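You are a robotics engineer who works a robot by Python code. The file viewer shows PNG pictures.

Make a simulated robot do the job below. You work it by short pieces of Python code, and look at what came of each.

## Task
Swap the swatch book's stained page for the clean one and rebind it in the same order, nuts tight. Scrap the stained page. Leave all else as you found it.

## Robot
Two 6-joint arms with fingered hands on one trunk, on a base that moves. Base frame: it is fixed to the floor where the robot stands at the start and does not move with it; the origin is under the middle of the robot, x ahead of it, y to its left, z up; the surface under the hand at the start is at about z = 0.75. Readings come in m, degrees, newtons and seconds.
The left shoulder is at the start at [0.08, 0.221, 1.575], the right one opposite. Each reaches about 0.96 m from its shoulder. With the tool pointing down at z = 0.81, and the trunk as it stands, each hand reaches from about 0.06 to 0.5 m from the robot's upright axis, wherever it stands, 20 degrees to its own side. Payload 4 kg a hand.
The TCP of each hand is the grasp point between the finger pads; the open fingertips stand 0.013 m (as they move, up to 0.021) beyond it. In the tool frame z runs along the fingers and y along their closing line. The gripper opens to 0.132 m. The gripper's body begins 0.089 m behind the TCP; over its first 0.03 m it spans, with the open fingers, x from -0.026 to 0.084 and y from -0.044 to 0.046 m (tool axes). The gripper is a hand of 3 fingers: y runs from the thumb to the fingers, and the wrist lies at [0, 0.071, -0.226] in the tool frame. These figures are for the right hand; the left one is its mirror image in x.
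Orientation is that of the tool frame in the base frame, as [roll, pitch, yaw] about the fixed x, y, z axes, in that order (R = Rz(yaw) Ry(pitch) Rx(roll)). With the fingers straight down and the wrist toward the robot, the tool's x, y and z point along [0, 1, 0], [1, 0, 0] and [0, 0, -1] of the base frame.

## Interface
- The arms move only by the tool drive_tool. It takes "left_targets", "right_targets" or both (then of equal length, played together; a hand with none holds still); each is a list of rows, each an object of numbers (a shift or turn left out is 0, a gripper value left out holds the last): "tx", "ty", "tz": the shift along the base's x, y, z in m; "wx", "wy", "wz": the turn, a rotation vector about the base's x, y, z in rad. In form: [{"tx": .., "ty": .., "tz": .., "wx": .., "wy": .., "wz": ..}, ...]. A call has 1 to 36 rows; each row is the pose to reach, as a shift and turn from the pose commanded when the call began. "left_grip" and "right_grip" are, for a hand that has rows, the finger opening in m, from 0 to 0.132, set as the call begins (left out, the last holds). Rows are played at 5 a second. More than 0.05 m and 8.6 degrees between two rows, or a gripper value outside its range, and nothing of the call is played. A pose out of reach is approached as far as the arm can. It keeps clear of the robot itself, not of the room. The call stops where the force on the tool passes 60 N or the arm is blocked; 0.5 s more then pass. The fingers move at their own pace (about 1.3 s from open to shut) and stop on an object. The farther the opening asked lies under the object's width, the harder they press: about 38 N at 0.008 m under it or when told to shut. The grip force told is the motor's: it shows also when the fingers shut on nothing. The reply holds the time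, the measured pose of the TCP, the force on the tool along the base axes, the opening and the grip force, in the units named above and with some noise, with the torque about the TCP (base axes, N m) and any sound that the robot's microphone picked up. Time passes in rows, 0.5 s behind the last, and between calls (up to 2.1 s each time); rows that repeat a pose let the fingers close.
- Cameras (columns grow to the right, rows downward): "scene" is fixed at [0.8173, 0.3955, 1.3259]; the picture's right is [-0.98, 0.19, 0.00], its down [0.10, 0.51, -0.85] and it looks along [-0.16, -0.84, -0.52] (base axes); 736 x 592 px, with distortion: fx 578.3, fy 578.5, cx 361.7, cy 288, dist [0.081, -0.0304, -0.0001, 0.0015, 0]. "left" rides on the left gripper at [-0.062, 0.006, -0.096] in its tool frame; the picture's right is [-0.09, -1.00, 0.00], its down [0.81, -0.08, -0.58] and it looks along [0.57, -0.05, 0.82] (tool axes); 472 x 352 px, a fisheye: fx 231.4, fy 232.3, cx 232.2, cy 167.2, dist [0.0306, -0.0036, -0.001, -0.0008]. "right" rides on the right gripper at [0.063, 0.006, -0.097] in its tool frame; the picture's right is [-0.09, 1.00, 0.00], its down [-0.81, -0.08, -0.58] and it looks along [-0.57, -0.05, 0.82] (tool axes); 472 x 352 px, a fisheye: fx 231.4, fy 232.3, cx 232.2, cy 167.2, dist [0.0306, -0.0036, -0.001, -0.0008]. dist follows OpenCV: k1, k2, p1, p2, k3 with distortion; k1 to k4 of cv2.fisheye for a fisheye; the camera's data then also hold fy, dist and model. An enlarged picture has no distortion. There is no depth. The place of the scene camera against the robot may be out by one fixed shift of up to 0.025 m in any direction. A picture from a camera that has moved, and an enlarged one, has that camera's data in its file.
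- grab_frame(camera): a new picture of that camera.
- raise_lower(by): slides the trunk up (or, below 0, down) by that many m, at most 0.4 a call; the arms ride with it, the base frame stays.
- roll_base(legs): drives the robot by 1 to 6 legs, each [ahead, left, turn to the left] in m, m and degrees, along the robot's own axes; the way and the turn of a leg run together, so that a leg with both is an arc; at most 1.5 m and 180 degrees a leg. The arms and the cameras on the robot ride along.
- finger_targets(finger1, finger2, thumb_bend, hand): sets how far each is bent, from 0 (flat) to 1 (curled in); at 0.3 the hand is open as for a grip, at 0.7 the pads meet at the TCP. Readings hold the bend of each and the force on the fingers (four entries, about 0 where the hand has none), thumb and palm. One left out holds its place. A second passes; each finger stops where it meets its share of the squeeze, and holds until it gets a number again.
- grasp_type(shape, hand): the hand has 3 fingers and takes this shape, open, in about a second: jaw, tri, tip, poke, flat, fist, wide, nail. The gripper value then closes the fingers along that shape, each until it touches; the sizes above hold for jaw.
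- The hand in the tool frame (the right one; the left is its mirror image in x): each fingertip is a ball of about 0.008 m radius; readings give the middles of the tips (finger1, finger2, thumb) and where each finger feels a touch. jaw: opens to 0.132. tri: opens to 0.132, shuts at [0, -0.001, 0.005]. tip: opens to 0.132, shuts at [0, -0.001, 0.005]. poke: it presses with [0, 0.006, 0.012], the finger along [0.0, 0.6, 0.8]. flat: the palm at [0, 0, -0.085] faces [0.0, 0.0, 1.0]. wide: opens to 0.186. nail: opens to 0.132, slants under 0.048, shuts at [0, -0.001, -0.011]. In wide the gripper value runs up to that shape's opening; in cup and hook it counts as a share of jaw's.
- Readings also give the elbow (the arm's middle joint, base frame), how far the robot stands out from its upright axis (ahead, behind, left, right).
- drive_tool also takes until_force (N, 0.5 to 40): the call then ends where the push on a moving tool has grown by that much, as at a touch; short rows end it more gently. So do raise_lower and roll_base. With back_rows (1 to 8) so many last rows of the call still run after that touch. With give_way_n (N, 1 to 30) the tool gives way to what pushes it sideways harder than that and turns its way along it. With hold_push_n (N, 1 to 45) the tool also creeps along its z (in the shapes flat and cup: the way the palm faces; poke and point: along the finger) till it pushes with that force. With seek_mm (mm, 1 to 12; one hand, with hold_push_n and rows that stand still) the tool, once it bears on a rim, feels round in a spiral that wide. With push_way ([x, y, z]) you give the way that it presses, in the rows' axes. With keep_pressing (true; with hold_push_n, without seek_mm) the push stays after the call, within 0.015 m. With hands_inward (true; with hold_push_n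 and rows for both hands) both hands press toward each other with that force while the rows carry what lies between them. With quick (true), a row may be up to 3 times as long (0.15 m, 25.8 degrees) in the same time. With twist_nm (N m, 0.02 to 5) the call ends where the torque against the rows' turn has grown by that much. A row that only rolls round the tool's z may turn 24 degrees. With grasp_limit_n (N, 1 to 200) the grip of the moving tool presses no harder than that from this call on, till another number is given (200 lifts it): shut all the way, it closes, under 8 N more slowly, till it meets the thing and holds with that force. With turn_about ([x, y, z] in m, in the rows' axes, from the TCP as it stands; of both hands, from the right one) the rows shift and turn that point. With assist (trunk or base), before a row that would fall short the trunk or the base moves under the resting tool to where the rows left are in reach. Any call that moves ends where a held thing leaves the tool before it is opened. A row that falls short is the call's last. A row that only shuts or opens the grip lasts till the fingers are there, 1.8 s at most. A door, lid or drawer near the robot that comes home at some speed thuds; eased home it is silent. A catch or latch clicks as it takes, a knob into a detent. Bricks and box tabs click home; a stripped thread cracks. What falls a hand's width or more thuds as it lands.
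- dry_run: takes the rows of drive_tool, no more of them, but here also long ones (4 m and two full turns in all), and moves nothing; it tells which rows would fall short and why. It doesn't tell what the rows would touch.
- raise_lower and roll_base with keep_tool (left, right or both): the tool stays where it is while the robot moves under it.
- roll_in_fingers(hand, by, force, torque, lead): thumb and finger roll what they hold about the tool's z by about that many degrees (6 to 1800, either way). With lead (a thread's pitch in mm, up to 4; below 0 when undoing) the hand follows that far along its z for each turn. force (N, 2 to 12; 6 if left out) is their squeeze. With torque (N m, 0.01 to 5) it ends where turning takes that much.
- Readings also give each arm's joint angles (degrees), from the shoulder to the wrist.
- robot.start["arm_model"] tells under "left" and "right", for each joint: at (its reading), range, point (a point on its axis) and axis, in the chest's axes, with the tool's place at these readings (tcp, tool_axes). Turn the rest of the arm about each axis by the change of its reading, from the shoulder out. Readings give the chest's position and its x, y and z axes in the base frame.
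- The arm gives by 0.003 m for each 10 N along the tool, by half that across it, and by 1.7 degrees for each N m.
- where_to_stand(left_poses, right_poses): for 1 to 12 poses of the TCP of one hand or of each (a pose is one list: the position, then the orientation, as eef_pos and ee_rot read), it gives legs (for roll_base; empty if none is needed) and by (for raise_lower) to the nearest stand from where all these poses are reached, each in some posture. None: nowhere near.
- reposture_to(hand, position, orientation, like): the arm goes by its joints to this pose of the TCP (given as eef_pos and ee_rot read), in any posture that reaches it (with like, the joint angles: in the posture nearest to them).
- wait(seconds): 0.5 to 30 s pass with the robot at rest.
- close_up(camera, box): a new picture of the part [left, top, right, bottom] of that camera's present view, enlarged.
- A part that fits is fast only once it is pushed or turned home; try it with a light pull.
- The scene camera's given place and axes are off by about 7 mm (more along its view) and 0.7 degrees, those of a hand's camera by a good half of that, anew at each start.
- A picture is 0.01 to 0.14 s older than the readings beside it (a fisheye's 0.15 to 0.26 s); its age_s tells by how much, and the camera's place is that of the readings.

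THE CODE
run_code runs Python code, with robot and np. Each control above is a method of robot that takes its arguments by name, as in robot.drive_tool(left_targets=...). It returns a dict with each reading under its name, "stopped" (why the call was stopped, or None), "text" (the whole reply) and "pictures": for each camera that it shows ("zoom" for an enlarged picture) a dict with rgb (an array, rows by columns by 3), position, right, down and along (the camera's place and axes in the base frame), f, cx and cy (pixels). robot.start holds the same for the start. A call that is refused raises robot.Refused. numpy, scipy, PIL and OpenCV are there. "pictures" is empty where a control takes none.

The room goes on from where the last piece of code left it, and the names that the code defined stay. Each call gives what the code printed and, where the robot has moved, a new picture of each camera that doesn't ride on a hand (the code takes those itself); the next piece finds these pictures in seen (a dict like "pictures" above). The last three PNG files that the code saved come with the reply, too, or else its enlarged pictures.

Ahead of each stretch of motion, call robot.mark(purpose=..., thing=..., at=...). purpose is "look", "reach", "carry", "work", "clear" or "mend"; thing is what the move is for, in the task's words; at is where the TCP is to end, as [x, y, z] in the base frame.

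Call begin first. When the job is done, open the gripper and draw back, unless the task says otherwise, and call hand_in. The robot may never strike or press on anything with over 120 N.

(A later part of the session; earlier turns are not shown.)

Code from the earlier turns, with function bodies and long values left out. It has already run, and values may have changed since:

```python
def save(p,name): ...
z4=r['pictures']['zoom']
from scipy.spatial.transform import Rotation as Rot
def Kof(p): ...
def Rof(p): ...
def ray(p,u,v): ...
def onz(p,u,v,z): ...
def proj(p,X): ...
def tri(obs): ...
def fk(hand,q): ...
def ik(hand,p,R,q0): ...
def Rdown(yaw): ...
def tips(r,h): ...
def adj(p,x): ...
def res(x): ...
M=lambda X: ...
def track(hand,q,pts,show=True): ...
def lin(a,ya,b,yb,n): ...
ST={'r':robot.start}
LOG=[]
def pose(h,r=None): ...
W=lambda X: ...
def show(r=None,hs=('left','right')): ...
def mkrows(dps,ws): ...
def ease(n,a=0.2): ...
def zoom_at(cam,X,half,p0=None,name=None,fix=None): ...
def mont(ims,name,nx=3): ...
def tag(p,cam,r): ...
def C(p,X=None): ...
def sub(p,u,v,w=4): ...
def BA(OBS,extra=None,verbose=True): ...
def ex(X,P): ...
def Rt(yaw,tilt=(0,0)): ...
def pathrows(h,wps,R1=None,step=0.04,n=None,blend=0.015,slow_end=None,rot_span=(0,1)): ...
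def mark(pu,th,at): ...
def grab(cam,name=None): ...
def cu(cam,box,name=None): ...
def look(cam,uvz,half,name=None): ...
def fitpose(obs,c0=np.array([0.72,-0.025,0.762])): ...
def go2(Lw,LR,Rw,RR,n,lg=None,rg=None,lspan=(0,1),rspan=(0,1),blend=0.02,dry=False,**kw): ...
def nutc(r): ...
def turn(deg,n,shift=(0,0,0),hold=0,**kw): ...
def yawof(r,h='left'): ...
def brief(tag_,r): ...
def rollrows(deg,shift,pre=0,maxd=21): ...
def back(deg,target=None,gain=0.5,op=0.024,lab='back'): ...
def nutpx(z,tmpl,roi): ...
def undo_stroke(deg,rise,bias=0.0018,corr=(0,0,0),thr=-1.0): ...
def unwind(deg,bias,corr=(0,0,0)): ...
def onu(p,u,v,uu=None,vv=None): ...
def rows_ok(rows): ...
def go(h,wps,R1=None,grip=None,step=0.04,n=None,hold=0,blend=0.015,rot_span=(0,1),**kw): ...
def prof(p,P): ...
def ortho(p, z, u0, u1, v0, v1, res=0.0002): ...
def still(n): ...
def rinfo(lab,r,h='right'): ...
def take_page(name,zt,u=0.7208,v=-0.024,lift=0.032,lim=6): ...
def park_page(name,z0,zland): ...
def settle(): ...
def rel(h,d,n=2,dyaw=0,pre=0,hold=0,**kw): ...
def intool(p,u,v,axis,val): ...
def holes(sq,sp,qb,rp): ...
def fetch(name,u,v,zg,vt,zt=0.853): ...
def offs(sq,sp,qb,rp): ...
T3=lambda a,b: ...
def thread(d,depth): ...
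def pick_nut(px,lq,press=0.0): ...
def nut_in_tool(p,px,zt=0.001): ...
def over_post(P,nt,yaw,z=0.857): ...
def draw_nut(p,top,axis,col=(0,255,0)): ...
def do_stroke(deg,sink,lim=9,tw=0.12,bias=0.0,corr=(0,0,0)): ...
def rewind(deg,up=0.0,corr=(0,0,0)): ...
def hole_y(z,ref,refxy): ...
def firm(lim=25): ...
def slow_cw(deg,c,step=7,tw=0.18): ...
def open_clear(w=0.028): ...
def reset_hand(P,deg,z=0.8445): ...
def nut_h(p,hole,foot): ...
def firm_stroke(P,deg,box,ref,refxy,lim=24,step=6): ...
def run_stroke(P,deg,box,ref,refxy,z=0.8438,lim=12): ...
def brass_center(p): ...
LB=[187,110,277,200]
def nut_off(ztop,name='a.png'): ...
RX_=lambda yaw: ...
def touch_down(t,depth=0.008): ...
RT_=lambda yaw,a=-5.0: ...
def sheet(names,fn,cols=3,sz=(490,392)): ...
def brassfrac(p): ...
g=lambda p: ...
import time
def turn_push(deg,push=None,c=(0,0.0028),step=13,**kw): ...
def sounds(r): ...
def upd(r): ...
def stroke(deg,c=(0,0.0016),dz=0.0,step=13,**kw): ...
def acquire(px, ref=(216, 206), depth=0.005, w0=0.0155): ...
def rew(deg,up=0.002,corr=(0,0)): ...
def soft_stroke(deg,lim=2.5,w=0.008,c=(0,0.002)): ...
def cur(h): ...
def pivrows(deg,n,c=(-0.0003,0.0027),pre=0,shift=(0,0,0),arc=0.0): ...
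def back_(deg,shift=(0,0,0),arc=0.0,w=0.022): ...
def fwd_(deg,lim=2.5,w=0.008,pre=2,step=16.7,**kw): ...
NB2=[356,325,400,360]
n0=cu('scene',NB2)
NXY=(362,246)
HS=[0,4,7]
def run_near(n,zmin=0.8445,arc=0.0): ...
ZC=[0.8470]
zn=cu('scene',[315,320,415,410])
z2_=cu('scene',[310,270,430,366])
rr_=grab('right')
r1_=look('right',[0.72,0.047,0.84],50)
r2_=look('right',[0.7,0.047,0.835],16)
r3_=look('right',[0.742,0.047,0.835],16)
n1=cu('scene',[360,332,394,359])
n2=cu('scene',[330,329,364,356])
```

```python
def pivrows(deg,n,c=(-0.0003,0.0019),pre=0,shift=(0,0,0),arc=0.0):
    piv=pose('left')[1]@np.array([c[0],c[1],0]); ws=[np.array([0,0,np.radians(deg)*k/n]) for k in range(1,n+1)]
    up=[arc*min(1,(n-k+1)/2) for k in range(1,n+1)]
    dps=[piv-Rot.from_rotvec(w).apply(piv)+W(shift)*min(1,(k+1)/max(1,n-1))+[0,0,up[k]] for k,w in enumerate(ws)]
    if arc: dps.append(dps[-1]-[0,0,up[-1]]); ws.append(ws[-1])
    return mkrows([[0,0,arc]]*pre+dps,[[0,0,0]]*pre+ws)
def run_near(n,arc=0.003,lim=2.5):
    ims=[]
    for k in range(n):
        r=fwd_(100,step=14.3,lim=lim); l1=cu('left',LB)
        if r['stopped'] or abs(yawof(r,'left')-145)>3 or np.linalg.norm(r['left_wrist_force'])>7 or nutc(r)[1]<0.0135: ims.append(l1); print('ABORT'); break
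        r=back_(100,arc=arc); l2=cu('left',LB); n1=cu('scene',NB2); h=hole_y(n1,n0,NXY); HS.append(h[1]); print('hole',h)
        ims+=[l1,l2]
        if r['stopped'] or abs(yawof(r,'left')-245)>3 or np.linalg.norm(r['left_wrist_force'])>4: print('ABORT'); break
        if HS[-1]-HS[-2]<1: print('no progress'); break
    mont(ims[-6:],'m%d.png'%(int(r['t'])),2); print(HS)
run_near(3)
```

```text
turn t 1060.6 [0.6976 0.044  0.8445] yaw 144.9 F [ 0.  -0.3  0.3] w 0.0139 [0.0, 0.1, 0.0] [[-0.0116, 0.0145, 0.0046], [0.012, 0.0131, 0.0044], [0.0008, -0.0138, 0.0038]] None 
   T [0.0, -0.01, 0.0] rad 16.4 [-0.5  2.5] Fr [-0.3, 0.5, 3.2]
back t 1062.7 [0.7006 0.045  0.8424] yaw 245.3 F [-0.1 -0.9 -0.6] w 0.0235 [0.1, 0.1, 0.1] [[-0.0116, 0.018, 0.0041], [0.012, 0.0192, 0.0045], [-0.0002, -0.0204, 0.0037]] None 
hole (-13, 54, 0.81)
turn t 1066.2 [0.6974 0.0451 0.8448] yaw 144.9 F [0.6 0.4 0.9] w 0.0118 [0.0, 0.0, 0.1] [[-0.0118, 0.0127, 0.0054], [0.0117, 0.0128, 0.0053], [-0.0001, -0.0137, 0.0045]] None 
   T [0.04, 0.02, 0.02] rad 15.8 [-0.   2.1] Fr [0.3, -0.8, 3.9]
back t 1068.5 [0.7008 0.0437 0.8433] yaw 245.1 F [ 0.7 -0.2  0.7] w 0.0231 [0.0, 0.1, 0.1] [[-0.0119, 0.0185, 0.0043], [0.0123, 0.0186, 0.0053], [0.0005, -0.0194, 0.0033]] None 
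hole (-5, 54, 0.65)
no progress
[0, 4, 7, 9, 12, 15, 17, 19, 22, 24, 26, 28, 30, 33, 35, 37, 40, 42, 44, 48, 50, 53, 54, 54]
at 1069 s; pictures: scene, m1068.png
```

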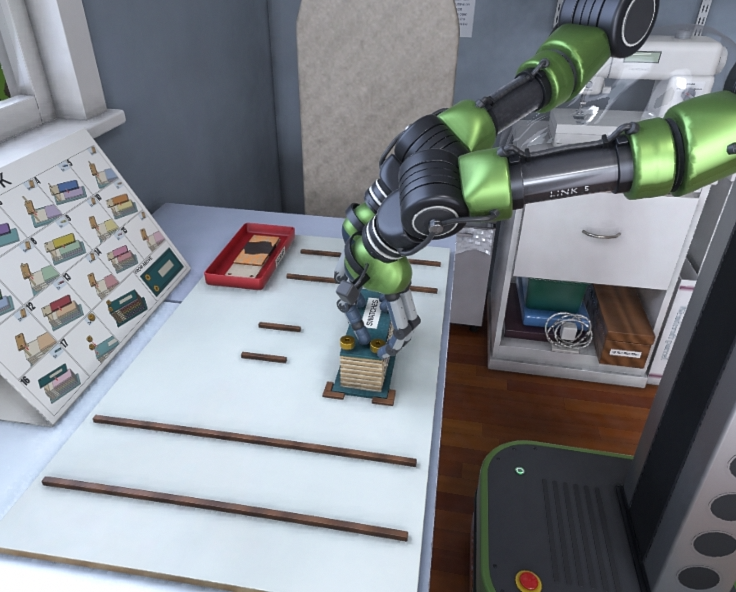

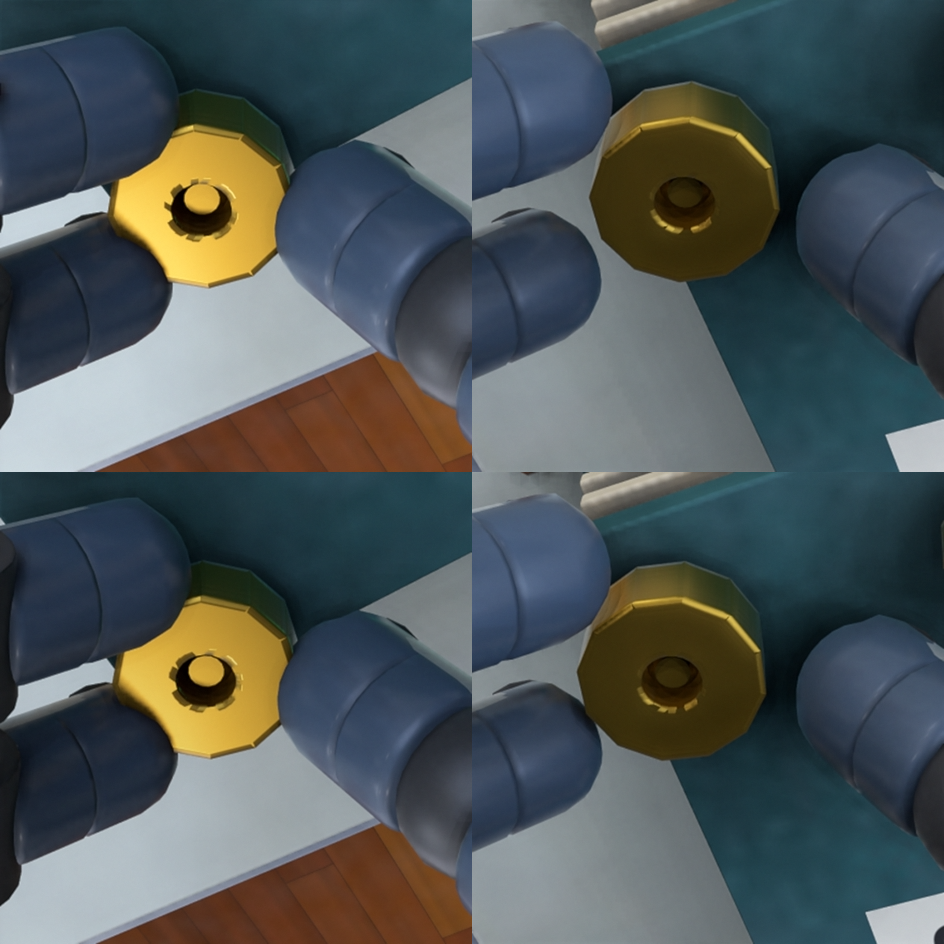

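```python
n1=cu('scene',[360,332,394,359]); n2=cu('scene',[330,329,364,356]); zn=cu('scene',[315,320,415,410])
mont([n2,n1,z4,zn],'m1.png',2)
def onv(p,x,y,v):
    o,d=ray(C(p),x,y); o=M(o); d=M(d); return o+d*(v-o[1])/d[1]
print('start far',onv(z4,250,113,0.0475),'near',onv(z4,451,137,0.0475),'cover L',onv(z4,200,210,0.0605),'R',onv(z4,478,241,0.0605))
print(len(LOG), type(LOG[-1]))
```

```text
start far [0.7409 0.0475 0.8453] near [0.6987 0.0475 0.8451] cover L [0.7489 0.0605 0.8287] R [0.6907 0.0605 0.8293]
450 <class 'dict'>
at 1072 s; pictures: m1.png
```

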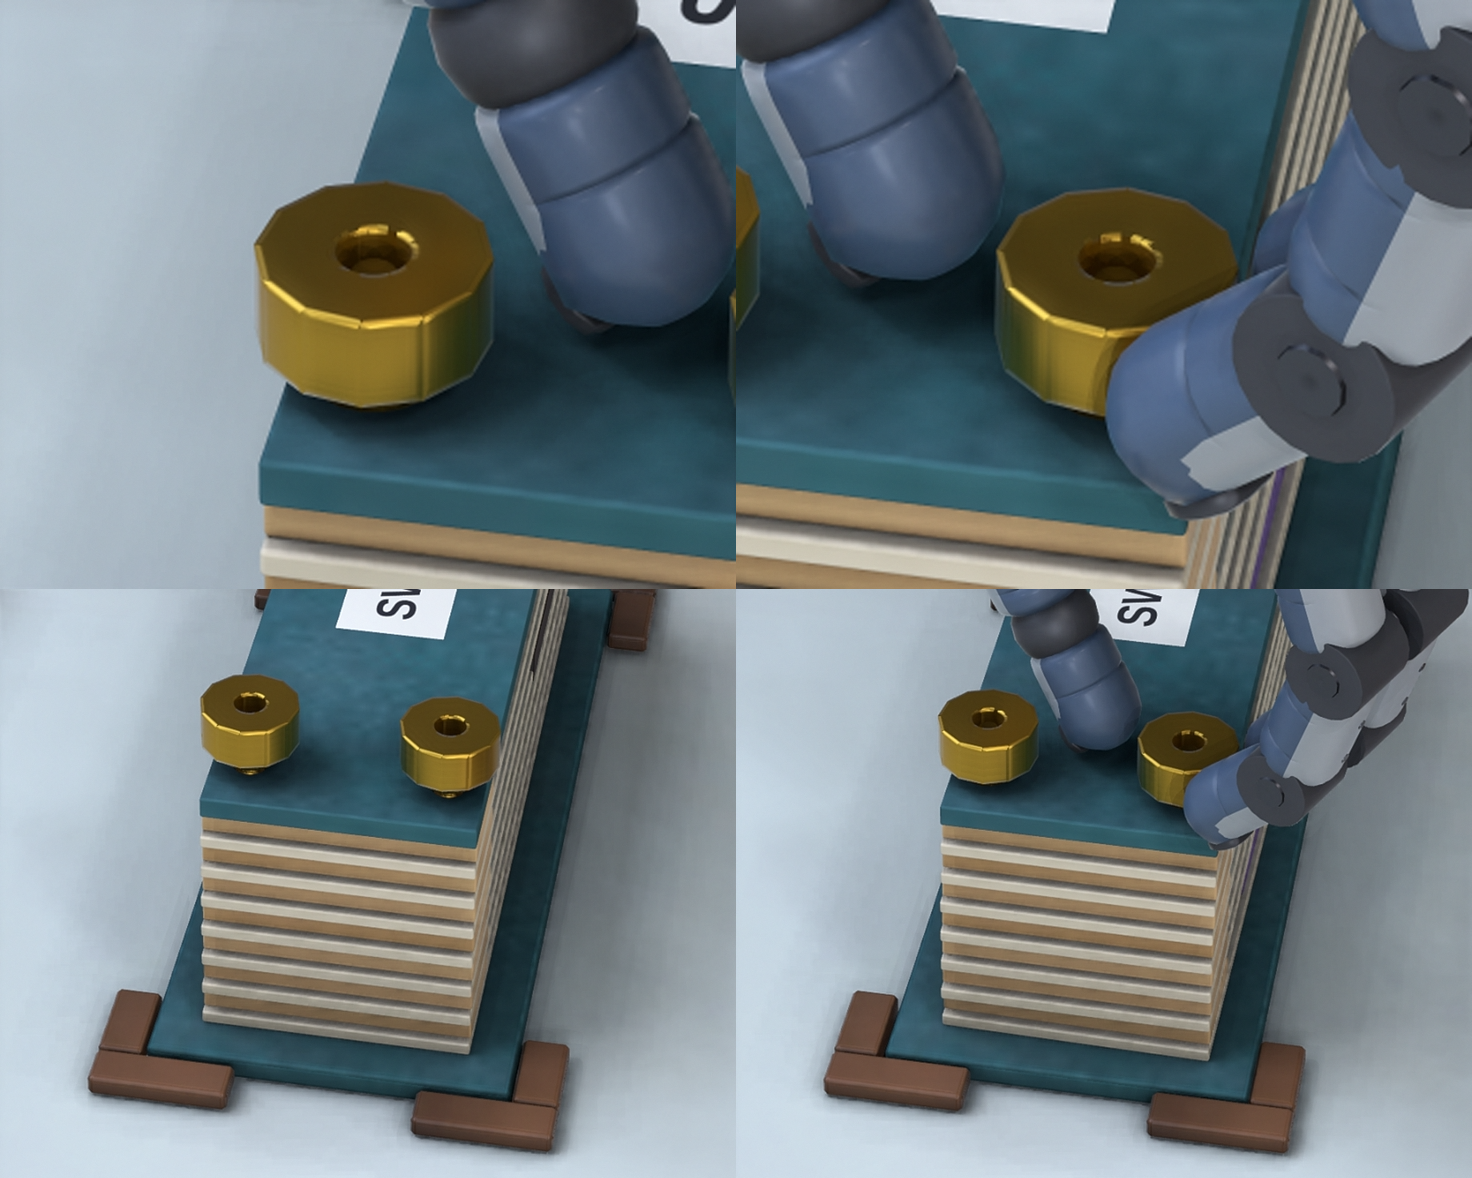

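```python
for r in LOG:
    if r['t']<560: continue
    try:
        c,rad=nutc(r); ff=r['left_finger forces']; fr=r['right_finger forces']
        if rad>0.0195: continue
        print('%.0f'%r['t'],'uvz',(M(pose('left',r)[0])*1000).round(0),'y%.0f'%yawof(r,'left'),'rad %.1f'%(rad*1000),'pads',ff[0],ff[1],ff[4],'mot',r['left_finger_force'],'Fz',r['left_wrist_force'][2],'Tz',r['left_ft_torque'][2],'| R',r['right_wrist_force'][2],'%.1f'%(fr[0]+fr[1]+fr[4]))
    except Exception as e: pass
```

```text
. 152. 780.] y265 rad 16.6 pads 0.0 0.0 0.0 mot 0.1 Fz 0.4 Tz 0.0 | R 0.4 0.0
741 uvz [652. 152. 780.] y265 rad 16.6 pads 0.0 0.0 0.0 mot 0.0 Fz 0.1 Tz 0.02 | R 1.2 0.1
743 uvz [652. 152. 780.] y265 rad 14.7 pads 0.7 0.7 1.3 mot 2.6 Fz 0.3 Tz 0.02 | R -0.5 0.1
744 uvz [652. 152. 780.] y265 rad 15.0 pads 0.3 0.2 0.6 mot 1.0 Fz 0.5 Tz 0.01 | R -0.1 0.1
744 uvz [652. 152. 780.] y265 rad 15.0 pads 0.2 0.2 0.4 mot 1.7 Fz 0.1 Tz 0.0 | R -0.6 0.1
744 uvz [652. 152. 780.] y265 rad 14.3 pads 0.3 0.2 0.3 mot 0.7 Fz 0.2 Tz -0.02 | R 0.9 0.1
745 uvz [652. 152. 780.] y265 rad 14.8 pads 0.1 0.1 0.0 mot 1.1 Fz 0.0 Tz 0.02 | R -0.1 0.1
746 uvz [652. 152. 780.] y265 rad 14.2 pads 0.1 0.0 0.1 mot 2.1 Fz 12.8 Tz 0.02 | R -0.2 0.2
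746 uvz [652. 152. 780.] y265 rad 14.9 pads 0.5 0.4 0.7 mot 0.8 Fz 0.4 Tz 0.01 | R 0.5 0.1
747 uvz [652. 152. 780.] y265 rad 14.0 pads 0.8 0.8 1.2 mot 0.8 Fz -0.3 Tz -0.01 | R -0.3 0.2
748 uvz [652. 152. 780.] y265 rad 14.1 pads 0.6 0.6 1.5 mot 0.7 Fz 0.2 Tz 0.0 | R 0.3 0.1
748 uvz [652. 152. 780.] y265 rad 14.1 pads 0.7 0.6 1.3 mot 0.9 Fz 0.7 Tz 0.02 | R 0.0 0.2
749 uvz [651. 152. 780.] y265 rad 14.2 pads 0.3 0.5 0.4 mot 1.3 Fz 0.1 Tz 0.01 | R 0.8 0.1
749 uvz [652. 152. 780.] y265 rad 14.4 pads 0.3 0.4 0.7 mot 0.6 Fz 5.2 Tz 0.02 | R 0.3 0.2
761 uvz [744.  45. 848.] y152 rad 12.8 pads 0.1 4.0 12.3 mot 3.9 Fz 9.5 Tz 0.02 | R 0.5 0.1
762 uvz [742.  45. 844.] y164 rad 16.3 pads 0.0 0.0 0.2 mot 4.6 Fz 1.4 Tz 0.01 | R -1.0 0.0
766 uvz [744.  46. 851.] y164 rad 13.8 pads 0.1 0.2 0.5 mot 2.8 Fz 0.8 Tz 0.05 | R -0.4 0.1
767 uvz [745.  46. 848.] y164 rad 13.7 pads 0.0 0.8 13.7 mot 4.1 Fz 8.9 Tz -0.03 | R 0.3 0.1
771 uvz [745.  46. 848.] y164 rad 13.7 pads 0.0 0.1 0.0 mot 1.7 Fz 13.3 Tz 0.01 | R 0.6 0.2
772 uvz [745.  46. 848.] y164 rad 13.9 pads 0.1 0.0 0.0 mot 6.5 Fz 13.2 Tz 0.0 | R -0.4 0.2
772 uvz [745.  45. 847.] y164 rad 12.4 pads 0.0 0.8 14.4 mot 1.7 Fz 12.0 Tz 0.01 | R 0.2 0.1
776 uvz [742.  43. 850.] y164 rad 14.5 pads 0.1 0.3 0.1 mot 0.7 Fz 0.7 Tz 0.03 | R -0.1 0.3
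778 uvz [742.  43. 840.] y164 rad 15.9 pads 0.1 0.0 0.1 mot 6.2 Fz 7.8 Tz 0.17 | R 0.5 0.1
780 uvz [744.  42. 840.] y176 rad 14.4 pads 0.3 3.9 2.2 mot 1.1 Fz 6.1 Tz -0.01 | R -0.1 0.1
781 uvz [744.  42. 840.] y188 rad 15.1 pads 0.0 0.9 0.9 mot 4.8 Fz 19.1 Tz 0.12 | R -0.3 0.1
783 uvz [746.  41. 841.] y218 rad 14.4 pads 1.9 5.1 0.4 mot 0.8 Fz 11.7 Tz -0.07 | R -0.7 0.1
785 uvz [748.  43. 839.] y248 rad 14.5 pads 0.0 0.0 0.1 mot 5.7 Fz 8.5 Tz 0.05 | R -0.2 0.1
786 uvz [746.  46. 841.] y248 rad 13.5 pads 4.0 13.1 0.8 mot 1.6 Fz 10.9 Tz -0.02 | R -0.5 0.1
786 uvz [746.  45. 841.] y248 rad 13.8 pads 4.6 12.8 0.1 mot 1.3 Fz 10.5 Tz -0.07 | R 0.3 0.2
787 uvz [746.  45. 841.] y248 rad 13.8 pads 4.5 12.9 0.1 mot 0.7 Fz 10.6 Tz -0.02 | R -0.2 0.0
792 uvz [742.  46. 847.] y148 rad 12.6 pads 1.7 3.3 10.3 mot 9.3 Fz 8.1 Tz -0.03 | R 0.4 0.2
792 uvz [742.  45. 847.] y148 rad 12.8 pads 0.9 1.4 13.3 mot 3.8 Fz 10.3 Tz 0.0 | R -0.3 0.2
793 uvz [742.  46. 847.] y148 rad 12.8 pads 1.6 2.3 14.1 mot 8.9 Fz 8.9 Tz 0.0 | R 0.6 0.1
796 uvz [742.  46. 847.] y160 rad 12.5 pads 0.3 1.1 2.0 mot 9.4 Fz 2.9 Tz 0.01 | R -0.4 0.0
798 uvz [743.  46. 847.] y172 rad 13.8 pads 0.1 0.1 9.2 mot 0.9 Fz 10.4 Tz 0.01 | R 0.0 0.0
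802 uvz [743.  46. 843.] y172 rad 18.5 pads 0.0 0.1 0.0 mot 0.0 Fz 0.8 Tz -0.01 | R -1.0 0.1
802 uvz [744.  46. 844.] y172 rad 18.6 pads 0.1 0.1 0.1 mot 0.0 Fz 0.6 Tz -0.01 | R 0.4 0.2
807 uvz [742.  45. 844.] y172 rad 13.3 pads 3.2 3.5 5.7 mot 7.3 Fz 1.6 Tz -0.04 | R -0.2 0.3
822 uvz [741.  45. 846.] y148 rad 13.1 pads 0.4 0.6 1.6 mot 11.1 Fz 1.4 Tz -0.02 | R -0.4 0.2
823 uvz [741.  44. 847.] y148 rad 11.8 pads 1.6 2.1 5.0 mot 11.6 Fz 2.0 Tz 0.0 | R 0.4 0.0
827 uvz [741.  44. 847.] y148 rad 14.1 pads 0.1 0.0 0.6 mot 0.9 Fz 22.3 Tz 0.05 | R -0.5 0.3
830 uvz [740.  45. 842.] y148 rad 15.1 pads 0.1 0.0 2.7 mot 0.9 Fz 2.2 Tz 0.04 | R 0.6 0.0
832 uvz [740.  44. 843.] y160 rad 14.3 pads 2.7 0.5 12.6 mot 1.2 Fz 9.5 Tz -0.09 | R 0.1 0.0
833 uvz [741.  45. 842.] y172 rad 14.3 pads 1.5 0.8 10.5 mot 1.0 Fz 9.4 Tz -0.07 | R -0.3 0.0
834 uvz [741.  45. 845.] y172 rad 15.0 pads 0.2 0.6 2.1 mot 1.3 Fz -0.8 Tz 0.01 | R -0.6 0.0
836 uvz [744.  45. 845.] y185 rad 15.0 pads 0.1 0.3 1.4 mot 0.9 Fz 0.6 Tz 0.03 | R 0.3 0.0
837 uvz [744.  45. 845.] y198 rad 15.0 pads 0.0 0.1 0.6 mot 1.1 Fz -0.1 Tz -0.04 | R 1.0 0.1
839 uvz [745.  47. 844.] y250 rad 14.1 pads 1.1 0.6 0.9 mot 0.7 Fz -0.7 Tz 0.0 | R 0.1 0.2
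850 uvz [741.  45. 845.] y150 rad 13.7 pads 0.0 1.0 1.7 mot 0.0 Fz 9.1 Tz 0.03 | R -0.4 0.2
852 uvz [741.  43. 848.] y150 rad 13.1 pads 6.3 8.8 48.9 mot 13.6 Fz 11.3 Tz -0.02 | R 0.5 0.1
895 uvz [742.  46. 841.] y150 rad 16.9 pads 0.3 0.8 3.7 mot 2.0 Fz 2.8 Tz 0.0 | R -0.1 0.1
898 uvz [745.  47. 843.] y250 rad 16.2 pads 0.9 1.4 0.3 mot 2.7 Fz 0.8 Tz -0.05 | R -0.5 0.1
901 uvz [743.  45. 845.] y150 rad 13.7 pads 0.0 0.1 3.9 mot 3.2 Fz 4.9 Tz 0.05 | R 8.9 1.5
903 uvz [747.  46. 846.] y181 rad 15.7 pads 0.0 0.2 0.6 mot 0.1 Fz 2.4 Tz 0.12 | R -0.2 0.2
906 uvz [744.  45. 847.] y81 rad 15.6 pads 0.0 0.1 0.0 mot 2.6 Fz 0.4 Tz 0.01 | R 0.7 0.1
908 uvz [745.  42. 847.] y181 rad 15.9 pads 0.0 0.2 0.2 mot 2.8 Fz 3.6 Tz 0.03 | R 0.4 0.2
913 uvz [745.  42. 846.] y181 rad 16.4 pads 0.0 0.3 0.1 mot 2.6 Fz 7.8 Tz -0.01 | R 1.4 0.2
926 uvz [651. 151. 777.] y265 rad 16.9 pads 0.6 1.2 2.1 mot 2.9 Fz -0.5 Tz 0.0 | R -0.1 0.1
927 uvz [652. 150. 789.] y265 rad 16.9 pads 0.9 1.3 2.2 mot 2.7 Fz 0.7 Tz -0.01 | R 1.2 0.2
930 uvz [701.  46. 859.] y245 rad 16.9 pads 0.7 1.3 2.3 mot 2.6 Fz 0.2 Tz 0.0 | R -0.4 0.1
931 uvz [699.  45. 851.] y245 rad 16.0 pads 0.5 0.7 1.4 mot 3.3 Fz -0.2 Tz 0.01 | R 0.1 0.2
932 uvz [699.  45. 851.] y245 rad 16.0 pads 0.5 0.8 1.4 mot 2.8 Fz 0.2 Tz 0.05 | R -0.2 0.0
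933 uvz [702.  45. 849.] y245 rad 15.4 pads 0.5 0.5 0.8 mot 3.1 Fz -0.4 Tz 0.01 | R 7.3 7.6
935 uvz [698.  44. 849.] y145 rad 15.4 pads 1.5 1.5 2.2 mot 3.0 Fz -0.3 Tz -0.01 | R 7.0 7.7
940 uvz [697.  44. 846.] y145 rad 17.1 pads 2.6 1.5 2.5 mot 2.7 Fz -0.5 Tz 0.01 | R 7.5 7.4
946 uvz [697.  43. 848.] y145 rad 17.7 pads 0.0 0.0 0.0 mot 2.3 Fz 2.0 Tz 0.02 | R 6.9 7.2
951 uvz [697.  44. 847.] y145 rad 16.7 pads 1.4 2.2 2.6 mot 2.1 Fz -0.7 Tz 0.02 | R 6.8 7.0
956 uvz [696.  44. 846.] y145 rad 17.1 pads 1.8 2.1 3.1 mot 2.1 Fz -0.8 Tz 0.03 | R 6.1 6.8
961 uvz [697.  44. 847.] y145 rad 16.7 pads 1.4 1.8 2.8 mot 2.8 Fz -0.5 Tz 0.03 | R 6.7 6.6
966 uvz [697.  44. 846.] y145 rad 16.8 pads 2.4 2.2 2.2 mot 2.9 Fz 0.6 Tz 0.02 | R 7.2 7.2
972 uvz [697.  44. 846.] y145 rad 17.1 pads 1.7 2.2 1.9 mot 2.5 Fz -0.4 Tz 0.01 | R 6.1 6.8
977 uvz [697.  45. 845.] y145 rad 17.4 pads 1.8 2.0 2.0 mot 2.9 Fz 0.6 Tz 0.04 | R 6.9 6.6
983 uvz [697.  44. 846.] y145 rad 17.0 pads 1.5 2.3 2.2 mot 2.5 Fz -0.4 Tz -0.01 | R 6.2 7.0
988 uvz [697.  45. 846.] y145 rad 16.6 pads 2.0 1.3 2.9 mot 2.8 Fz 0.6 Tz 0.03 | R 5.8 6.7
993 uvz [697.  44. 844.] y145 rad 17.2 pads 1.3 1.3 1.7 mot 2.4 Fz 0.6 Tz 0.03 | R 6.2 6.5
998 uvz [697.  44. 845.] y145 rad 17.1 pads 1.8 2.5 1.5 mot 2.3 Fz -0.1 Tz 0.0 | R 7.2 7.0
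1003 uvz [697.  45. 845.] y145 rad 16.9 pads 2.5 2.2 1.5 mot 1.9 Fz 0.9 Tz -0.01 | R 6.8 7.3
1009 uvz [698.  46. 844.] y145 rad 16.8 pads 1.5 2.6 2.0 mot 2.1 Fz 0.2 Tz 0.02 | R 8.2 6.9
1014 uvz [697.  44. 845.] y145 rad 16.6 pads 2.2 2.0 2.0 mot 2.4 Fz 0.0 Tz 0.0 | R 7.7 7.1
1019 uvz [698.  45. 844.] y145 rad 16.8 pads 1.3 1.5 2.4 mot 2.6 Fz 0.0 Tz -0.03 | R 6.1 6.5
1024 uvz [697.  45. 845.] y145 rad 16.9 pads 2.1 2.2 1.8 mot 2.3 Fz 0.0 Tz 0.03 | R 6.8 7.1
1030 uvz [696.  46. 844.] y145 rad 16.8 pads 2.6 1.2 2.5 mot 2.4 Fz -0.1 Tz 0.02 | R 7.1 6.9
1035 uvz [697.  44. 844.] y145 rad 17.0 pads 1.5 1.3 2.5 mot 2.4 Fz -0.2 Tz 0.0 | R 6.4 6.5
1040 uvz [696.  45. 844.] y145 rad 16.5 pads 0.2 0.1 0.2 mot 3.2 Fz 1.6 Tz 0.0 | R 5.7 2.4
1046 uvz [696.  45. 844.] y145 rad 16.9 pads 0.0 0.0 0.0 mot 2.7 Fz -0.2 Tz 0.01 | R 3.8 0.0
1061 uvz [698.  44. 844.] y145 rad 16.4 pads 0.0 0.1 0.0 mot 2.2 Fz 0.3 Tz 0.0 | R 3.2 0.1
1066 uvz [697.  45. 845.] y145 rad 15.8 pads 0.0 0.0 0.1 mot 1.6 Fz 0.9 Tz 0.02 | R 3.9 0.1
at 1072 s; pictures: none, as the robot has not moved
```

```python
prev=None
out=[]
for r in LOG:
    if r['t']>330: break
    try:
        c,rad=nutc(r); ff=r['left_finger forces']; p=M(pose('left',r)[0])
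        if abs(p[1]-0.047)>0.01 or p[2]>0.88: continue
        out.append('%.0f u%.0f z%.0f y%.0f rad%.1f p%.0f Fz%.0f Tz%.2f'%(r['t'],p[0]*1000,p[2]*1000,yawof(r,'left'),rad*1000,ff[4],r['left_wrist_force'][2],r['left_ft_torque'][2]))
    except Exception as e: pass
print(' | '.join(out))
```

```text
15 u700 z871 y180 rad27.8 p0 Fz1 Tz-0.01 | 16 u700 z846 y180 rad23.2 p0 Fz0 Tz-0.01 | 16 u700 z843 y180 rad23.2 p1 Fz0 Tz-0.03 | 100 u706 z857 y218 rad19.0 p8 Fz22 Tz0.22 | 112 u700 z875 y180 rad23.3 p0 Fz1 Tz0.07 | 114 u700 z875 y180 rad23.3 p0 Fz-0 Tz-0.02 | 116 u700 z875 y180 rad23.3 p0 Fz1 Tz0.00 | 118 u700 z874 y180 rad23.3 p0 Fz0 Tz0.00 | 119 u698 z875 y180 rad23.3 p0 Fz-0 Tz0.02 | 121 u697 z845 y145 rad22.8 p0 Fz1 Tz-0.03 | 122 u700 z841 y145 rad22.7 p0 Fz2 Tz0.03 | 123 u701 z843 y145 rad18.0 p0 Fz4 Tz0.04 | 124 u700 z844 y145 rad15.6 p11 Fz-3 Tz-0.06 | 126 u699 z842 y190 rad15.5 p11 Fz-1 Tz0.00 | 127 u698 z843 y245 rad15.3 p10 Fz-2 Tz-0.04 | 130 u699 z844 y145 rad21.9 p0 Fz0 Tz-0.03 | 133 u699 z844 y245 rad15.5 p7 Fz1 Tz0.00 | 136 u698 z843 y145 rad22.2 p0 Fz0 Tz0.03 | 138 u699 z845 y245 rad14.8 p7 Fz-2 Tz-0.04 | 141 u699 z846 y145 rad22.5 p0 Fz0 Tz-0.01 | 143 u700 z845 y245 rad15.3 p5 Fz0 Tz0.00 | 146 u700 z845 y145 rad22.5 p0 Fz0 Tz0.00 | 148 u700 z845 y245 rad16.6 p6 Fz0 Tz-0.04 | 151 u698 z845 y145 rad22.4 p0 Fz-0 Tz-0.02 | 153 u700 z844 y245 rad16.3 p6 Fz-2 Tz-0.03 | 155 u698 z846 y145 rad22.4 p0 Fz-1 Tz-0.05 | 158 u699 z846 y245 rad15.9 p6 Fz-3 Tz-0.01 | 159 u699 z845 y145 rad22.1 p0 Fz0 Tz0.03 | 162 u700 z845 y245 rad16.3 p6 Fz-4 Tz-0.01 | 164 u700 z845 y145 rad21.2 p0 Fz-0 Tz-0.01 | 166 u699 z846 y245 rad14.5 p5 Fz-3 Tz-0.05 | 168 u699 z846 y145 rad22.5 p0 Fz-0 Tz0.03 | 171 u699 z847 y245 rad16.3 p6 Fz-5 Tz-0.02 | 173 u699 z846 y145 rad22.1 p0 Fz0 Tz-0.01 |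 176 u700 z846 y245 rad16.4 p8 Fz-3 Tz0.00 | 178 u698 z846 y145 rad22.4 p0 Fz1 Tz0.00 | 181 u700 z848 y245 rad16.9 p5 Fz-0 Tz0.02 | 182 u698 z864 y245 rad16.5 p5 Fz-0 Tz0.04 | 191 u742 z859 y140 rad22.7 p0 Fz0 Tz-0.04 | 192 u742 z843 y140 rad22.3 p0 Fz-1 Tz0.01 | 194 u741 z844 y140 rad16.2 p7 Fz0 Tz0.01 | 195 u741 z844 y155 rad16.0 p7 Fz-0 Tz-0.07 | 196 u741 z844 y155 rad15.5 p17 Fz-0 Tz-0.03 | 198 u741 z844 y169 rad14.9 p25 Fz1 Tz-0.23 | 199 u740 z843 y190 rad15.3 p23 Fz1 Tz-0.03 | 200 u740 z843 y210 rad15.3 p22 Fz1 Tz0.01 | 200 u740 z844 y252 rad15.8 p8 Fz0 Tz0.01 | 203 u740 z846 y140 rad22.0 p0 Fz-0 Tz0.01 | 206 u741 z845 y252 rad16.3 p6 Fz-0 Tz0.00 | 209 u741 z845 y140 rad22.3 p0 Fz0 Tz0.02 | 211 u741 z846 y252 rad16.1 p7 Fz0 Tz-0.01 | 214 u741 z846 y140 rad22.4 p0 Fz1 Tz-0.01 | 217 u741 z846 y252 rad16.3 p9 Fz0 Tz-0.02 | 220 u739 z846 y140 rad22.0 p0 Fz0 Tz0.00 | 223 u741 z845 y252 rad16.5 p6 Fz-0 Tz-0.01 | 226 u741 z845 y140 rad19.2 p0 Fz-0 Tz-0.02 | 228 u740 z847 y252 rad16.3 p8 Fz0 Tz-0.03 | 232 u741 z846 y140 rad22.2 p0 Fz1 Tz-0.05 | 234 u741 z846 y252 rad16.2 p7 Fz-0 Tz0.00 | 237 u741 z846 y140 rad22.4 p0 Fz0 Tz0.01 | 240 u741 z848 y252 rad15.9 p8 Fz0 Tz0.01 | 244 u742 z848 y140 rad22.6 p0 Fz1 Tz-0.02 | 246 u742 z848 y252 rad16.2 p8 Fz-4 Tz-0.03 | 248 u739 z847 y140 rad22.5 p0 Fz0 Tz0.00 | 251 u741 z849 y252 rad16.9 p9 Fz-4 Tz-0.08 | 253 u741 z848 y140 rad21.9 p0 Fz-0 Tz0.03 | 256 u741 z850 y252 rad15.8 p5 Fz-0 Tz-0.02 | 257 u741 z866 y252 rad16.0 p2 Fz-0 Tz-0.02 | 310 u721 z835 y180 rad25.9 p0 Fz1 Tz-0.01 | 310 u721 z835 y180 rad25.9 p0 Fz0 Tz-0.02 | 311 u720 z835 y180 rad25.9 p0 Fz0 Tz0.04 | 311 u721 z835 y180 rad25.9 p0 Fz0 Tz-0.02 | 313 u719 z817 y180 rad25.9 p0 Fz0 Tz-0.03 | 314 u719 z818 y180 rad16.6 p2 Fz2 Tz0.01 | 316 u721 z823 y180 rad17.9 p0 Fz-0 Tz-0.02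 | 316 u719 z830 y180 rad17.9 p0 Fz-0 Tz-0.01 | 317 u719 z830 y180 rad71.9 p0 Fz-0 Tz0.01 | 319 u719 z830 y180 rad27.0 p0 Fz-0 Tz0.01 | 322 u722 z802 y180 rad26.9 p1 Fz0 Tz-0.02 | 323 u720 z802 y180 rad17.8 p4 Fz3 Tz0.00 | 324 u720 z812 y180 rad18.1 p3 Fz-0 Tz-0.04
at 1072 s; pictures: none, as the robot has not moved
```

```python
out=[]
for r in LOG:
    if r['t']<470 or r['t']>735: continue
    try:
        c,rad=nutc(r); ff=r['left_finger forces']; p=M(pose('left',r)[0]); fr=r['right_finger forces']
        if abs(p[1]-0.047)>0.01 or p[2]>0.88: continue
        out.append('%.0f z%.0f y%.0f rad%.1f p%.0f Fz%.0f Tz%.2f R%.0f/%.0f'%(r['t'],p[2]*1000,yawof(r,'left'),rad*1000,ff[4],r['left_wrist_force'][2],r['left_ft_torque'][2],r['right_wrist_force'][2],fr[0]+fr[1]+fr[4]))
    except Exception as e: pass
print(' | '.join(out))
print(LOG[-1].keys())
```

```text
471 z846 y252 rad21.8 p0 Fz-1 Tz0.00 R7/6 | 474 z846 y140 rad16.0 p7 Fz0 Tz0.06 R6/6 | 477 z845 y252 rad22.6 p0 Fz-0 Tz0.02 R7/7 | 479 z845 y140 rad16.0 p9 Fz-0 Tz0.01 R6/6 | 482 z846 y252 rad22.5 p0 Fz-1 Tz-0.02 R6/7 | 485 z845 y140 rad16.4 p8 Fz-0 Tz-0.01 R6/6 | 488 z846 y252 rad22.0 p0 Fz0 Tz0.01 R6/6 | 491 z844 y140 rad16.4 p9 Fz-1 Tz0.01 R6/6 | 493 z846 y252 rad21.8 p0 Fz0 Tz0.00 R7/7 | 496 z844 y140 rad17.0 p5 Fz0 Tz0.03 R6/7 | 499 z845 y252 rad22.5 p0 Fz-1 Tz0.00 R7/7 | 502 z844 y140 rad16.3 p6 Fz-0 Tz0.04 R7/7 | 504 z845 y252 rad22.3 p0 Fz0 Tz0.01 R7/7 | 507 z844 y252 rad15.7 p20 Fz-0 Tz-0.03 R8/8 | 510 z844 y140 rad15.7 p23 Fz-0 Tz0.05 R6/7 | 514 z845 y252 rad18.2 p3 Fz-1 Tz-0.03 R8/7 | 516 z844 y252 rad15.5 p21 Fz-0 Tz0.01 R8/7 | 520 z844 y140 rad15.5 p20 Fz0 Tz0.02 R8/7 | 521 z845 y140 rad24.5 p0 Fz0 Tz-0.03 R7/7 | 522 z845 y240 rad24.5 p0 Fz-0 Tz-0.01 R7/7 | 523 z845 y240 rad24.5 p0 Fz1 Tz0.03 R7/7 |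 525 z845 y240 rad16.1 p12 Fz-1 Tz0.01 R7/7 | 528 z844 y140 rad15.2 p19 Fz-1 Tz0.05 R7/7 | 530 z845 y140 rad23.8 p0 Fz0 Tz0.03 R8/7 | 531 z844 y240 rad23.8 p0 Fz1 Tz-0.01 R8/7 | 533 z844 y240 rad15.7 p16 Fz1 Tz0.03 R7/7 | 538 z843 y140 rad15.5 p20 Fz0 Tz0.03 R8/7 | 539 z845 y140 rad23.8 p0 Fz0 Tz0.01 R7/7 | 541 z845 y240 rad23.8 p0 Fz-0 Tz0.02 R7/7 | 543 z843 y240 rad15.9 p14 Fz-0 Tz-0.03 R7/7 | 547 z843 y140 rad15.8 p15 Fz-0 Tz-0.02 R7/7 | 548 z844 y140 rad23.7 p0 Fz0 Tz-0.02 R8/7 | 550 z845 y240 rad23.7 p0 Fz0 Tz0.01 R7/7 | 552 z844 y240 rad15.9 p15 Fz1 Tz-0.02 R8/7 | 556 z844 y140 rad15.6 p20 Fz0 Tz0.03 R8/7 | 557 z845 y140 rad23.6 p0 Fz0 Tz0.00 R7/7 | 559 z845 y252 rad23.0 p0 Fz-1 Tz0.00 R7/8 | 562 z844 y140 rad16.6 p9 Fz0 Tz-0.02 R6/8 | 563 z846 y140 rad23.4 p0 Fz0 Tz0.04 R8/7 | 565 z844 y252 rad23.7 p0 Fz-1 Tz0.03 R8/7 | 569 z845 y140 rad15.8 p10 Fz1 Tz0.03 R8/7 | 571 z845 y139 rad23.7 p0 Fz0 Tz0.05 R8/7 | 573 z843 y252 rad23.8 p0 Fz2 Tz0.00 R8/8 | 576 z843 y140 rad16.0 p6 Fz-0 Tz0.04 R8/7 | 577 z843 y140 rad23.5 p0 Fz-0 Tz0.01 R7/7 | 579 z846 y252 rad23.5 p0 Fz1 Tz-0.01 R8/8 | 582 z845 y140 rad16.3 p10 Fz-0 Tz0.04 R8/7 | 583 z845 y140 rad24.0 p0 Fz-0 Tz-0.01 R8/7 | 585 z845 y252 rad24.0 p0 Fz-0 Tz-0.02 R7/8 | 588 z844 y140 rad16.1 p7 Fz-0 Tz0.03 R7/7 | 590 z842 y140 rad23.0 p0 Fz0 Tz0.04 R7/7 | 592 z842 y252 rad23.5 p0 Fz1 Tz0.02 R7/7 | 595 z843 y140 rad13.1 p10 Fz0 Tz0.05 R6/6 | 596 z844 y140 rad23.2 p0 Fz0 Tz0.03 R6/6 | 598 z844 y252 rad22.9 p0 Fz-1 Tz0.05 R8/7 | 602 z847 y140 rad12.3 p13 Fz10 Tz0.03 R7/7 | 604 z847 y140 rad23.7 p0 Fz0 Tz0.02 R5/2 | 606 z843 y252 rad23.7 p0 Fz-0 Tz-0.01 R7/3 | 610 z850 y140 rad15.0 p0 Fz15 Tz-0.01 R4/0 | 611 z851 y140 rad23.9 p0 Fz-1 Tz0.03 R8/0 | 613 z841 y252 rad23.9 p0 Fz7 Tz-0.03 R8/0 | 616 z846 y213 rad13.5 p6 Fz6 Tz0.00 R3/2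 | 618 z854 y213 rad17.9 p2 Fz7 Tz-0.03 R3/2 | 621 z850 y213 rad24.3 p0 Fz0 Tz-0.01 R5/2 | 621 z850 y213 rad24.3 p0 Fz0 Tz0.00 R3/2 | 627 z846 y250 rad24.3 p0 Fz0 Tz-0.01 R6/4 | 628 z846 y250 rad24.3 p0 Fz-0 Tz0.04 R6/0 | 629 z841 y250 rad24.3 p0 Fz4 Tz-0.01 R6/0 | 636 z840 y250 rad24.3 p0 Fz2 Tz0.00 R5/0 | 641 z845 y250 rad13.7 p0 Fz11 Tz0.02 R5/0 | 646 z846 y250 rad24.2 p0 Fz1 Tz0.01 R5/0 | 650 z843 y250 rad24.2 p0 Fz0 Tz0.01 R7/2 | 653 z849 y251 rad13.4 p4 Fz18 Tz0.83 R6/3 | 659 z849 y251 rad13.9 p0 Fz12 Tz0.42 R6/0 | 661 z850 y250 rad25.2 p0 Fz-0 Tz-0.02 R6/0 | 666 z842 y250 rad25.2 p0 Fz-0 Tz0.02 R4/0 | 669 z843 y250 rad19.0 p0 Fz2 Tz-0.02 R5/0 | 674 z843 y250 rad21.2 p0 Fz1 Tz0.02 R6/0 | 678 z843 y251 rad17.3 p0 Fz1 Tz0.11 R6/2 | 682 z842 y250 rad17.4 p0 Fz2 Tz0.01 R6/0 | 683 z843 y251 rad15.9 p0 Fz4 Tz0.13 R4/0 | 684 z842 y250 rad16.8 p0 Fz2 Tz0.19 R6/3 | 684 z842 y250 rad17.1 p0 Fz2 Tz0.13 R7/0
dict_keys(['stopped', 't', 'left_eef_pos', 'left_ee_rot', 'left_wrist_force', 'left_ft_torque', 'left_grip_width', 'left_finger_force', 'left_shape', 'left_bend', 'left_finger forces', 'left_fingertips', 'left_joint angles', 'left_elbow', 'right_eef_pos', 'right_ee_rot', 'right_wrist_force', 'right_ft_torque', 'right_grip_width', 'right_finger_force', 'right_shape', 'right_bend', 'right_finger forces', 'right_fingertips', 'right_touch', 'right_joint angles', 'right_elbow', "left joints allow a turn about the tool's z of", 'trunk travel left (down, up)', 'robot x, y, heading', 'stands out', 'chest position', 'chest axes'])
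at 1072 s; pictures: none, as the robot has not moved
```

```python
def probe(s=0.5):
    t0=time.time(); ts=ST['r']['t']; r=upd(robot.wait(seconds=s)); fr=r['right_finger forces']
    print('t',r['t'],'wall %.1f'%(time.time()-t0),'R',M(r['right_wrist_force']).round(1),r['right_ft_torque'],fr[0],fr[1],fr[4],'L',M(r['left_wrist_force']).round(1)); return r
for k in range(3): probe(0.5)
```

```text
t 1074.4 wall 32.2 R [ 1.  -0.4  5.1] [-0.02, -0.06, -0.05] 0.0 0.0 0.1 L [-0.3 -0.6  0.3]
t 1075.1 wall 7.1 R [ 1.9 -1.2  6.1] [-0.07, -0.16, -0.06] 0.8 0.0 1.1 L [-1.3 -0.2 -0.1]
t 1075.7 wall 7.6 R [ 0.5 -1.3  5.4] [-0.01, -0.03, -0.04] 0.0 0.0 0.0 L [ 0.5 -0.1  1.1]
at 1076 s; pictures: scene
```

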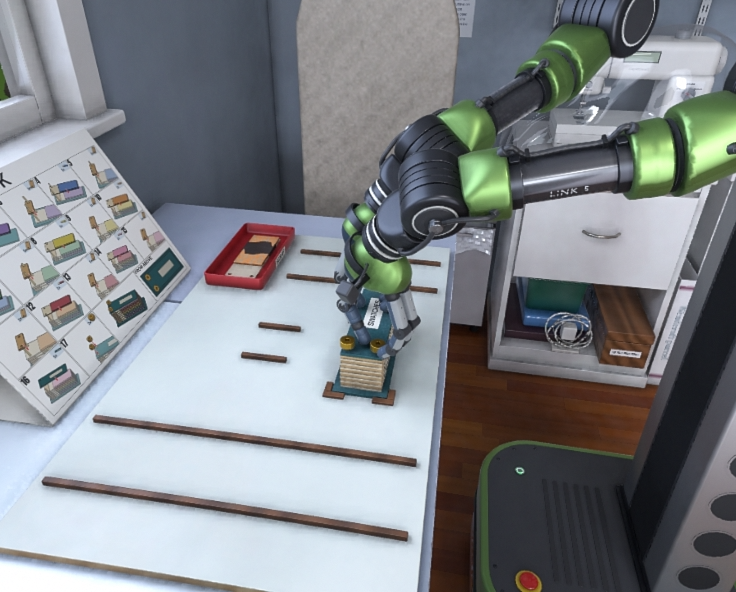

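```python
mark('work','tighten the near nut',[0.7005,0.045,0.8425])
l0=cu('left',LB)
r=upd(robot.drive_tool(right_targets=mkrows([[0,0,0.003],[0,0,0.006],[0,0,0.006]],[[0,0,0]]*3),left_targets=mkrows([W([-0.0008,0.0003,-0.0008])]*3,[[0,0,0]]*3)))
rinfo('L',r,'left'); rinfo('R',r,'right')
l1=cu('left',LB)
r=upd(robot.drive_tool(left_targets=still(3),left_grip=0.008,grasp_limit_n=2.5)); rinfo('grip',r,'left'); print(nutc(r))
for k in range(2):
    r=settle(); rinfo('w',r,'left')
l2=cu('left',LB); zn=cu('scene',[315,320,415,410])
mont([l0,l1,l2,zn],'m2.png',2)
```

```text
L t 1076.9 [0.7013 0.0454 0.8418] yaw 245.0 F [-0.3  0.7  0.5] w 0.0231 [0.0, 0.1, 0.0] [[-0.0119, 0.0185, 0.0043], [0.0123, 0.0186, 0.0053], [0.0005, -0.0194, 0.0033]] None 
R t 1076.9 [ 0.7216 -0.0577  0.8463] yaw 279.9 F [-0.8  0.3 -0.4] w 0.0194 [0.1, 0.0, 0.1] [[0.0121, 0.0185, 0.0047], [-0.0118, 0.0178, 0.0053], [-0.0005, -0.0189, 0.0048]] None 
grip t 1078.5 [0.7012 0.0452 0.8417] yaw 245.0 F [ 0.6 -0.2  1. ] w 0.0127 [0.6, 0.6, 1.2] [[-0.0112, 0.0129, 0.0045], [0.0118, 0.0121, 0.0047], [0.0001, -0.0137, 0.004]] [[-0.0066, 0.0084, 0.0048], [0.008, 0.009, 0.0047], [-0.0005, -0.0078, 0.0039]] 
(array([-0.0001,  0.0019]), np.float64(0.015629851391485972))
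w t 1079.0 [0.7012 0.0452 0.8417] yaw 245.0 F [0.2 0.4 0.9] w 0.0127 [0.6, 0.6, 1.1] [[-0.0112, 0.0129, 0.0045], [0.0118, 0.0121, 0.0047], [0.0001, -0.0137, 0.004]] [[-0.0063, 0.0084, 0.0052], [0.0077, 0.009, 0.005], [-0.0003, -0.0065, 0.0035]] 
w t 1079.5 [0.7012 0.0452 0.8417] yaw 245.0 F [-0.  -0.8  0.2] w 0.0128 [0.8, 0.6, 1.1] [[-0.0112, 0.0129, 0.0045], [0.0118, 0.0121, 0.0047], [0.0001, -0.0137, 0.004]] [[-0.0069, 0.0095, 0.0059], [0.008, 0.0086, 0.0044], [0.0002, -0.0074, 0.0035]]
at 1080 s; pictures: scene, m2.png
```

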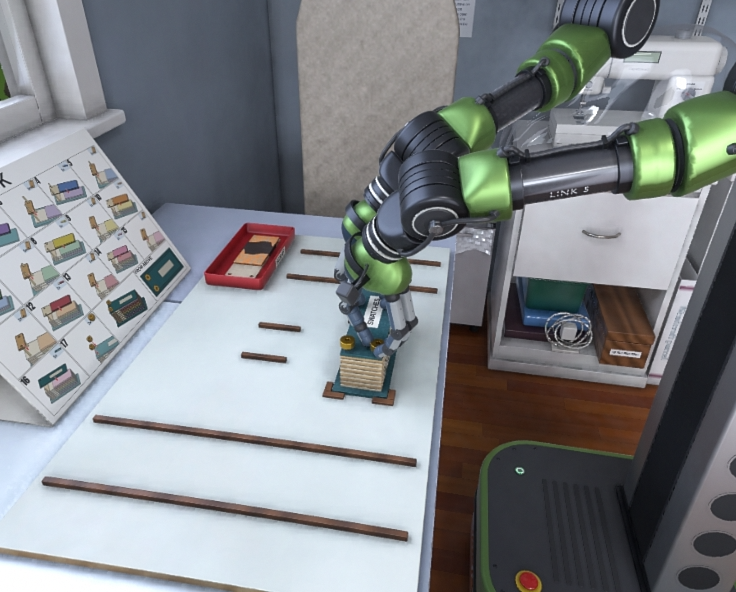

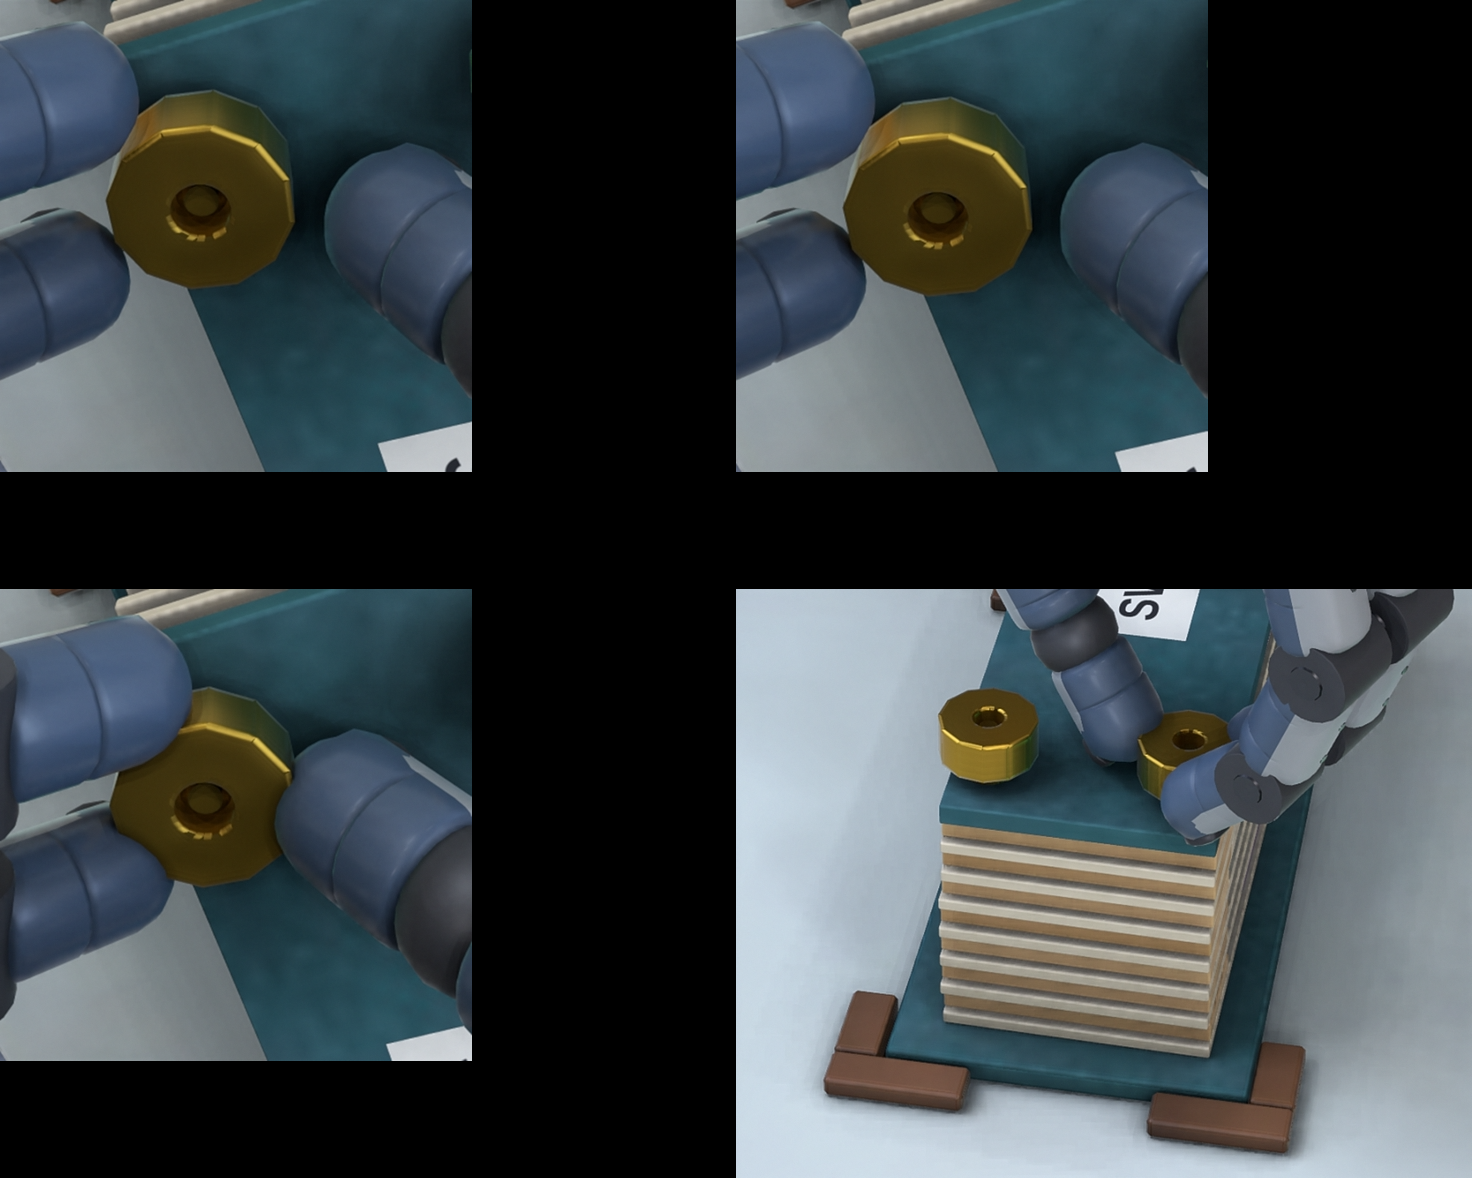

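```python
def nut_ang(p):
    # angle (deg, mod 30, CCW positive seen from above) of the nut's top face in the tool frame, and its centre
    return None
def tz(r): return r['left_ft_torque'][2]
l0=cu('left',LB)
r=upd(robot.drive_tool(left_targets=pivrows(-12,2)+[pivrows(-12,2)[-1]]*2)); rinfo('turn',r,'left'); print('T',r['left_ft_torque'],nutc(r))
l1=cu('left',LB)
mont([l0,l1],'m3.png',2)
```

```text
turn t 1080.4 [0.7013 0.045  0.8423] yaw 233.0 F [ 0.9 -0.6 -0.3] w 0.013 [0.7, 1.0, 1.6] [[-0.0112, 0.0129, 0.0045], [0.0118, 0.0121, 0.0047], [0.0001, -0.0137, 0.004]] [[-0.0079, 0.0093, 0.0048], [0.0072, 0.0088, 0.0053], [0.0013, -0.0065, 0.0038]] 
T [0.01, -0.03, 0.03] (array([-0.0001,  0.0019]), np.float64(0.015629851391485972))
at 1080 s; pictures: scene, m3.png
```

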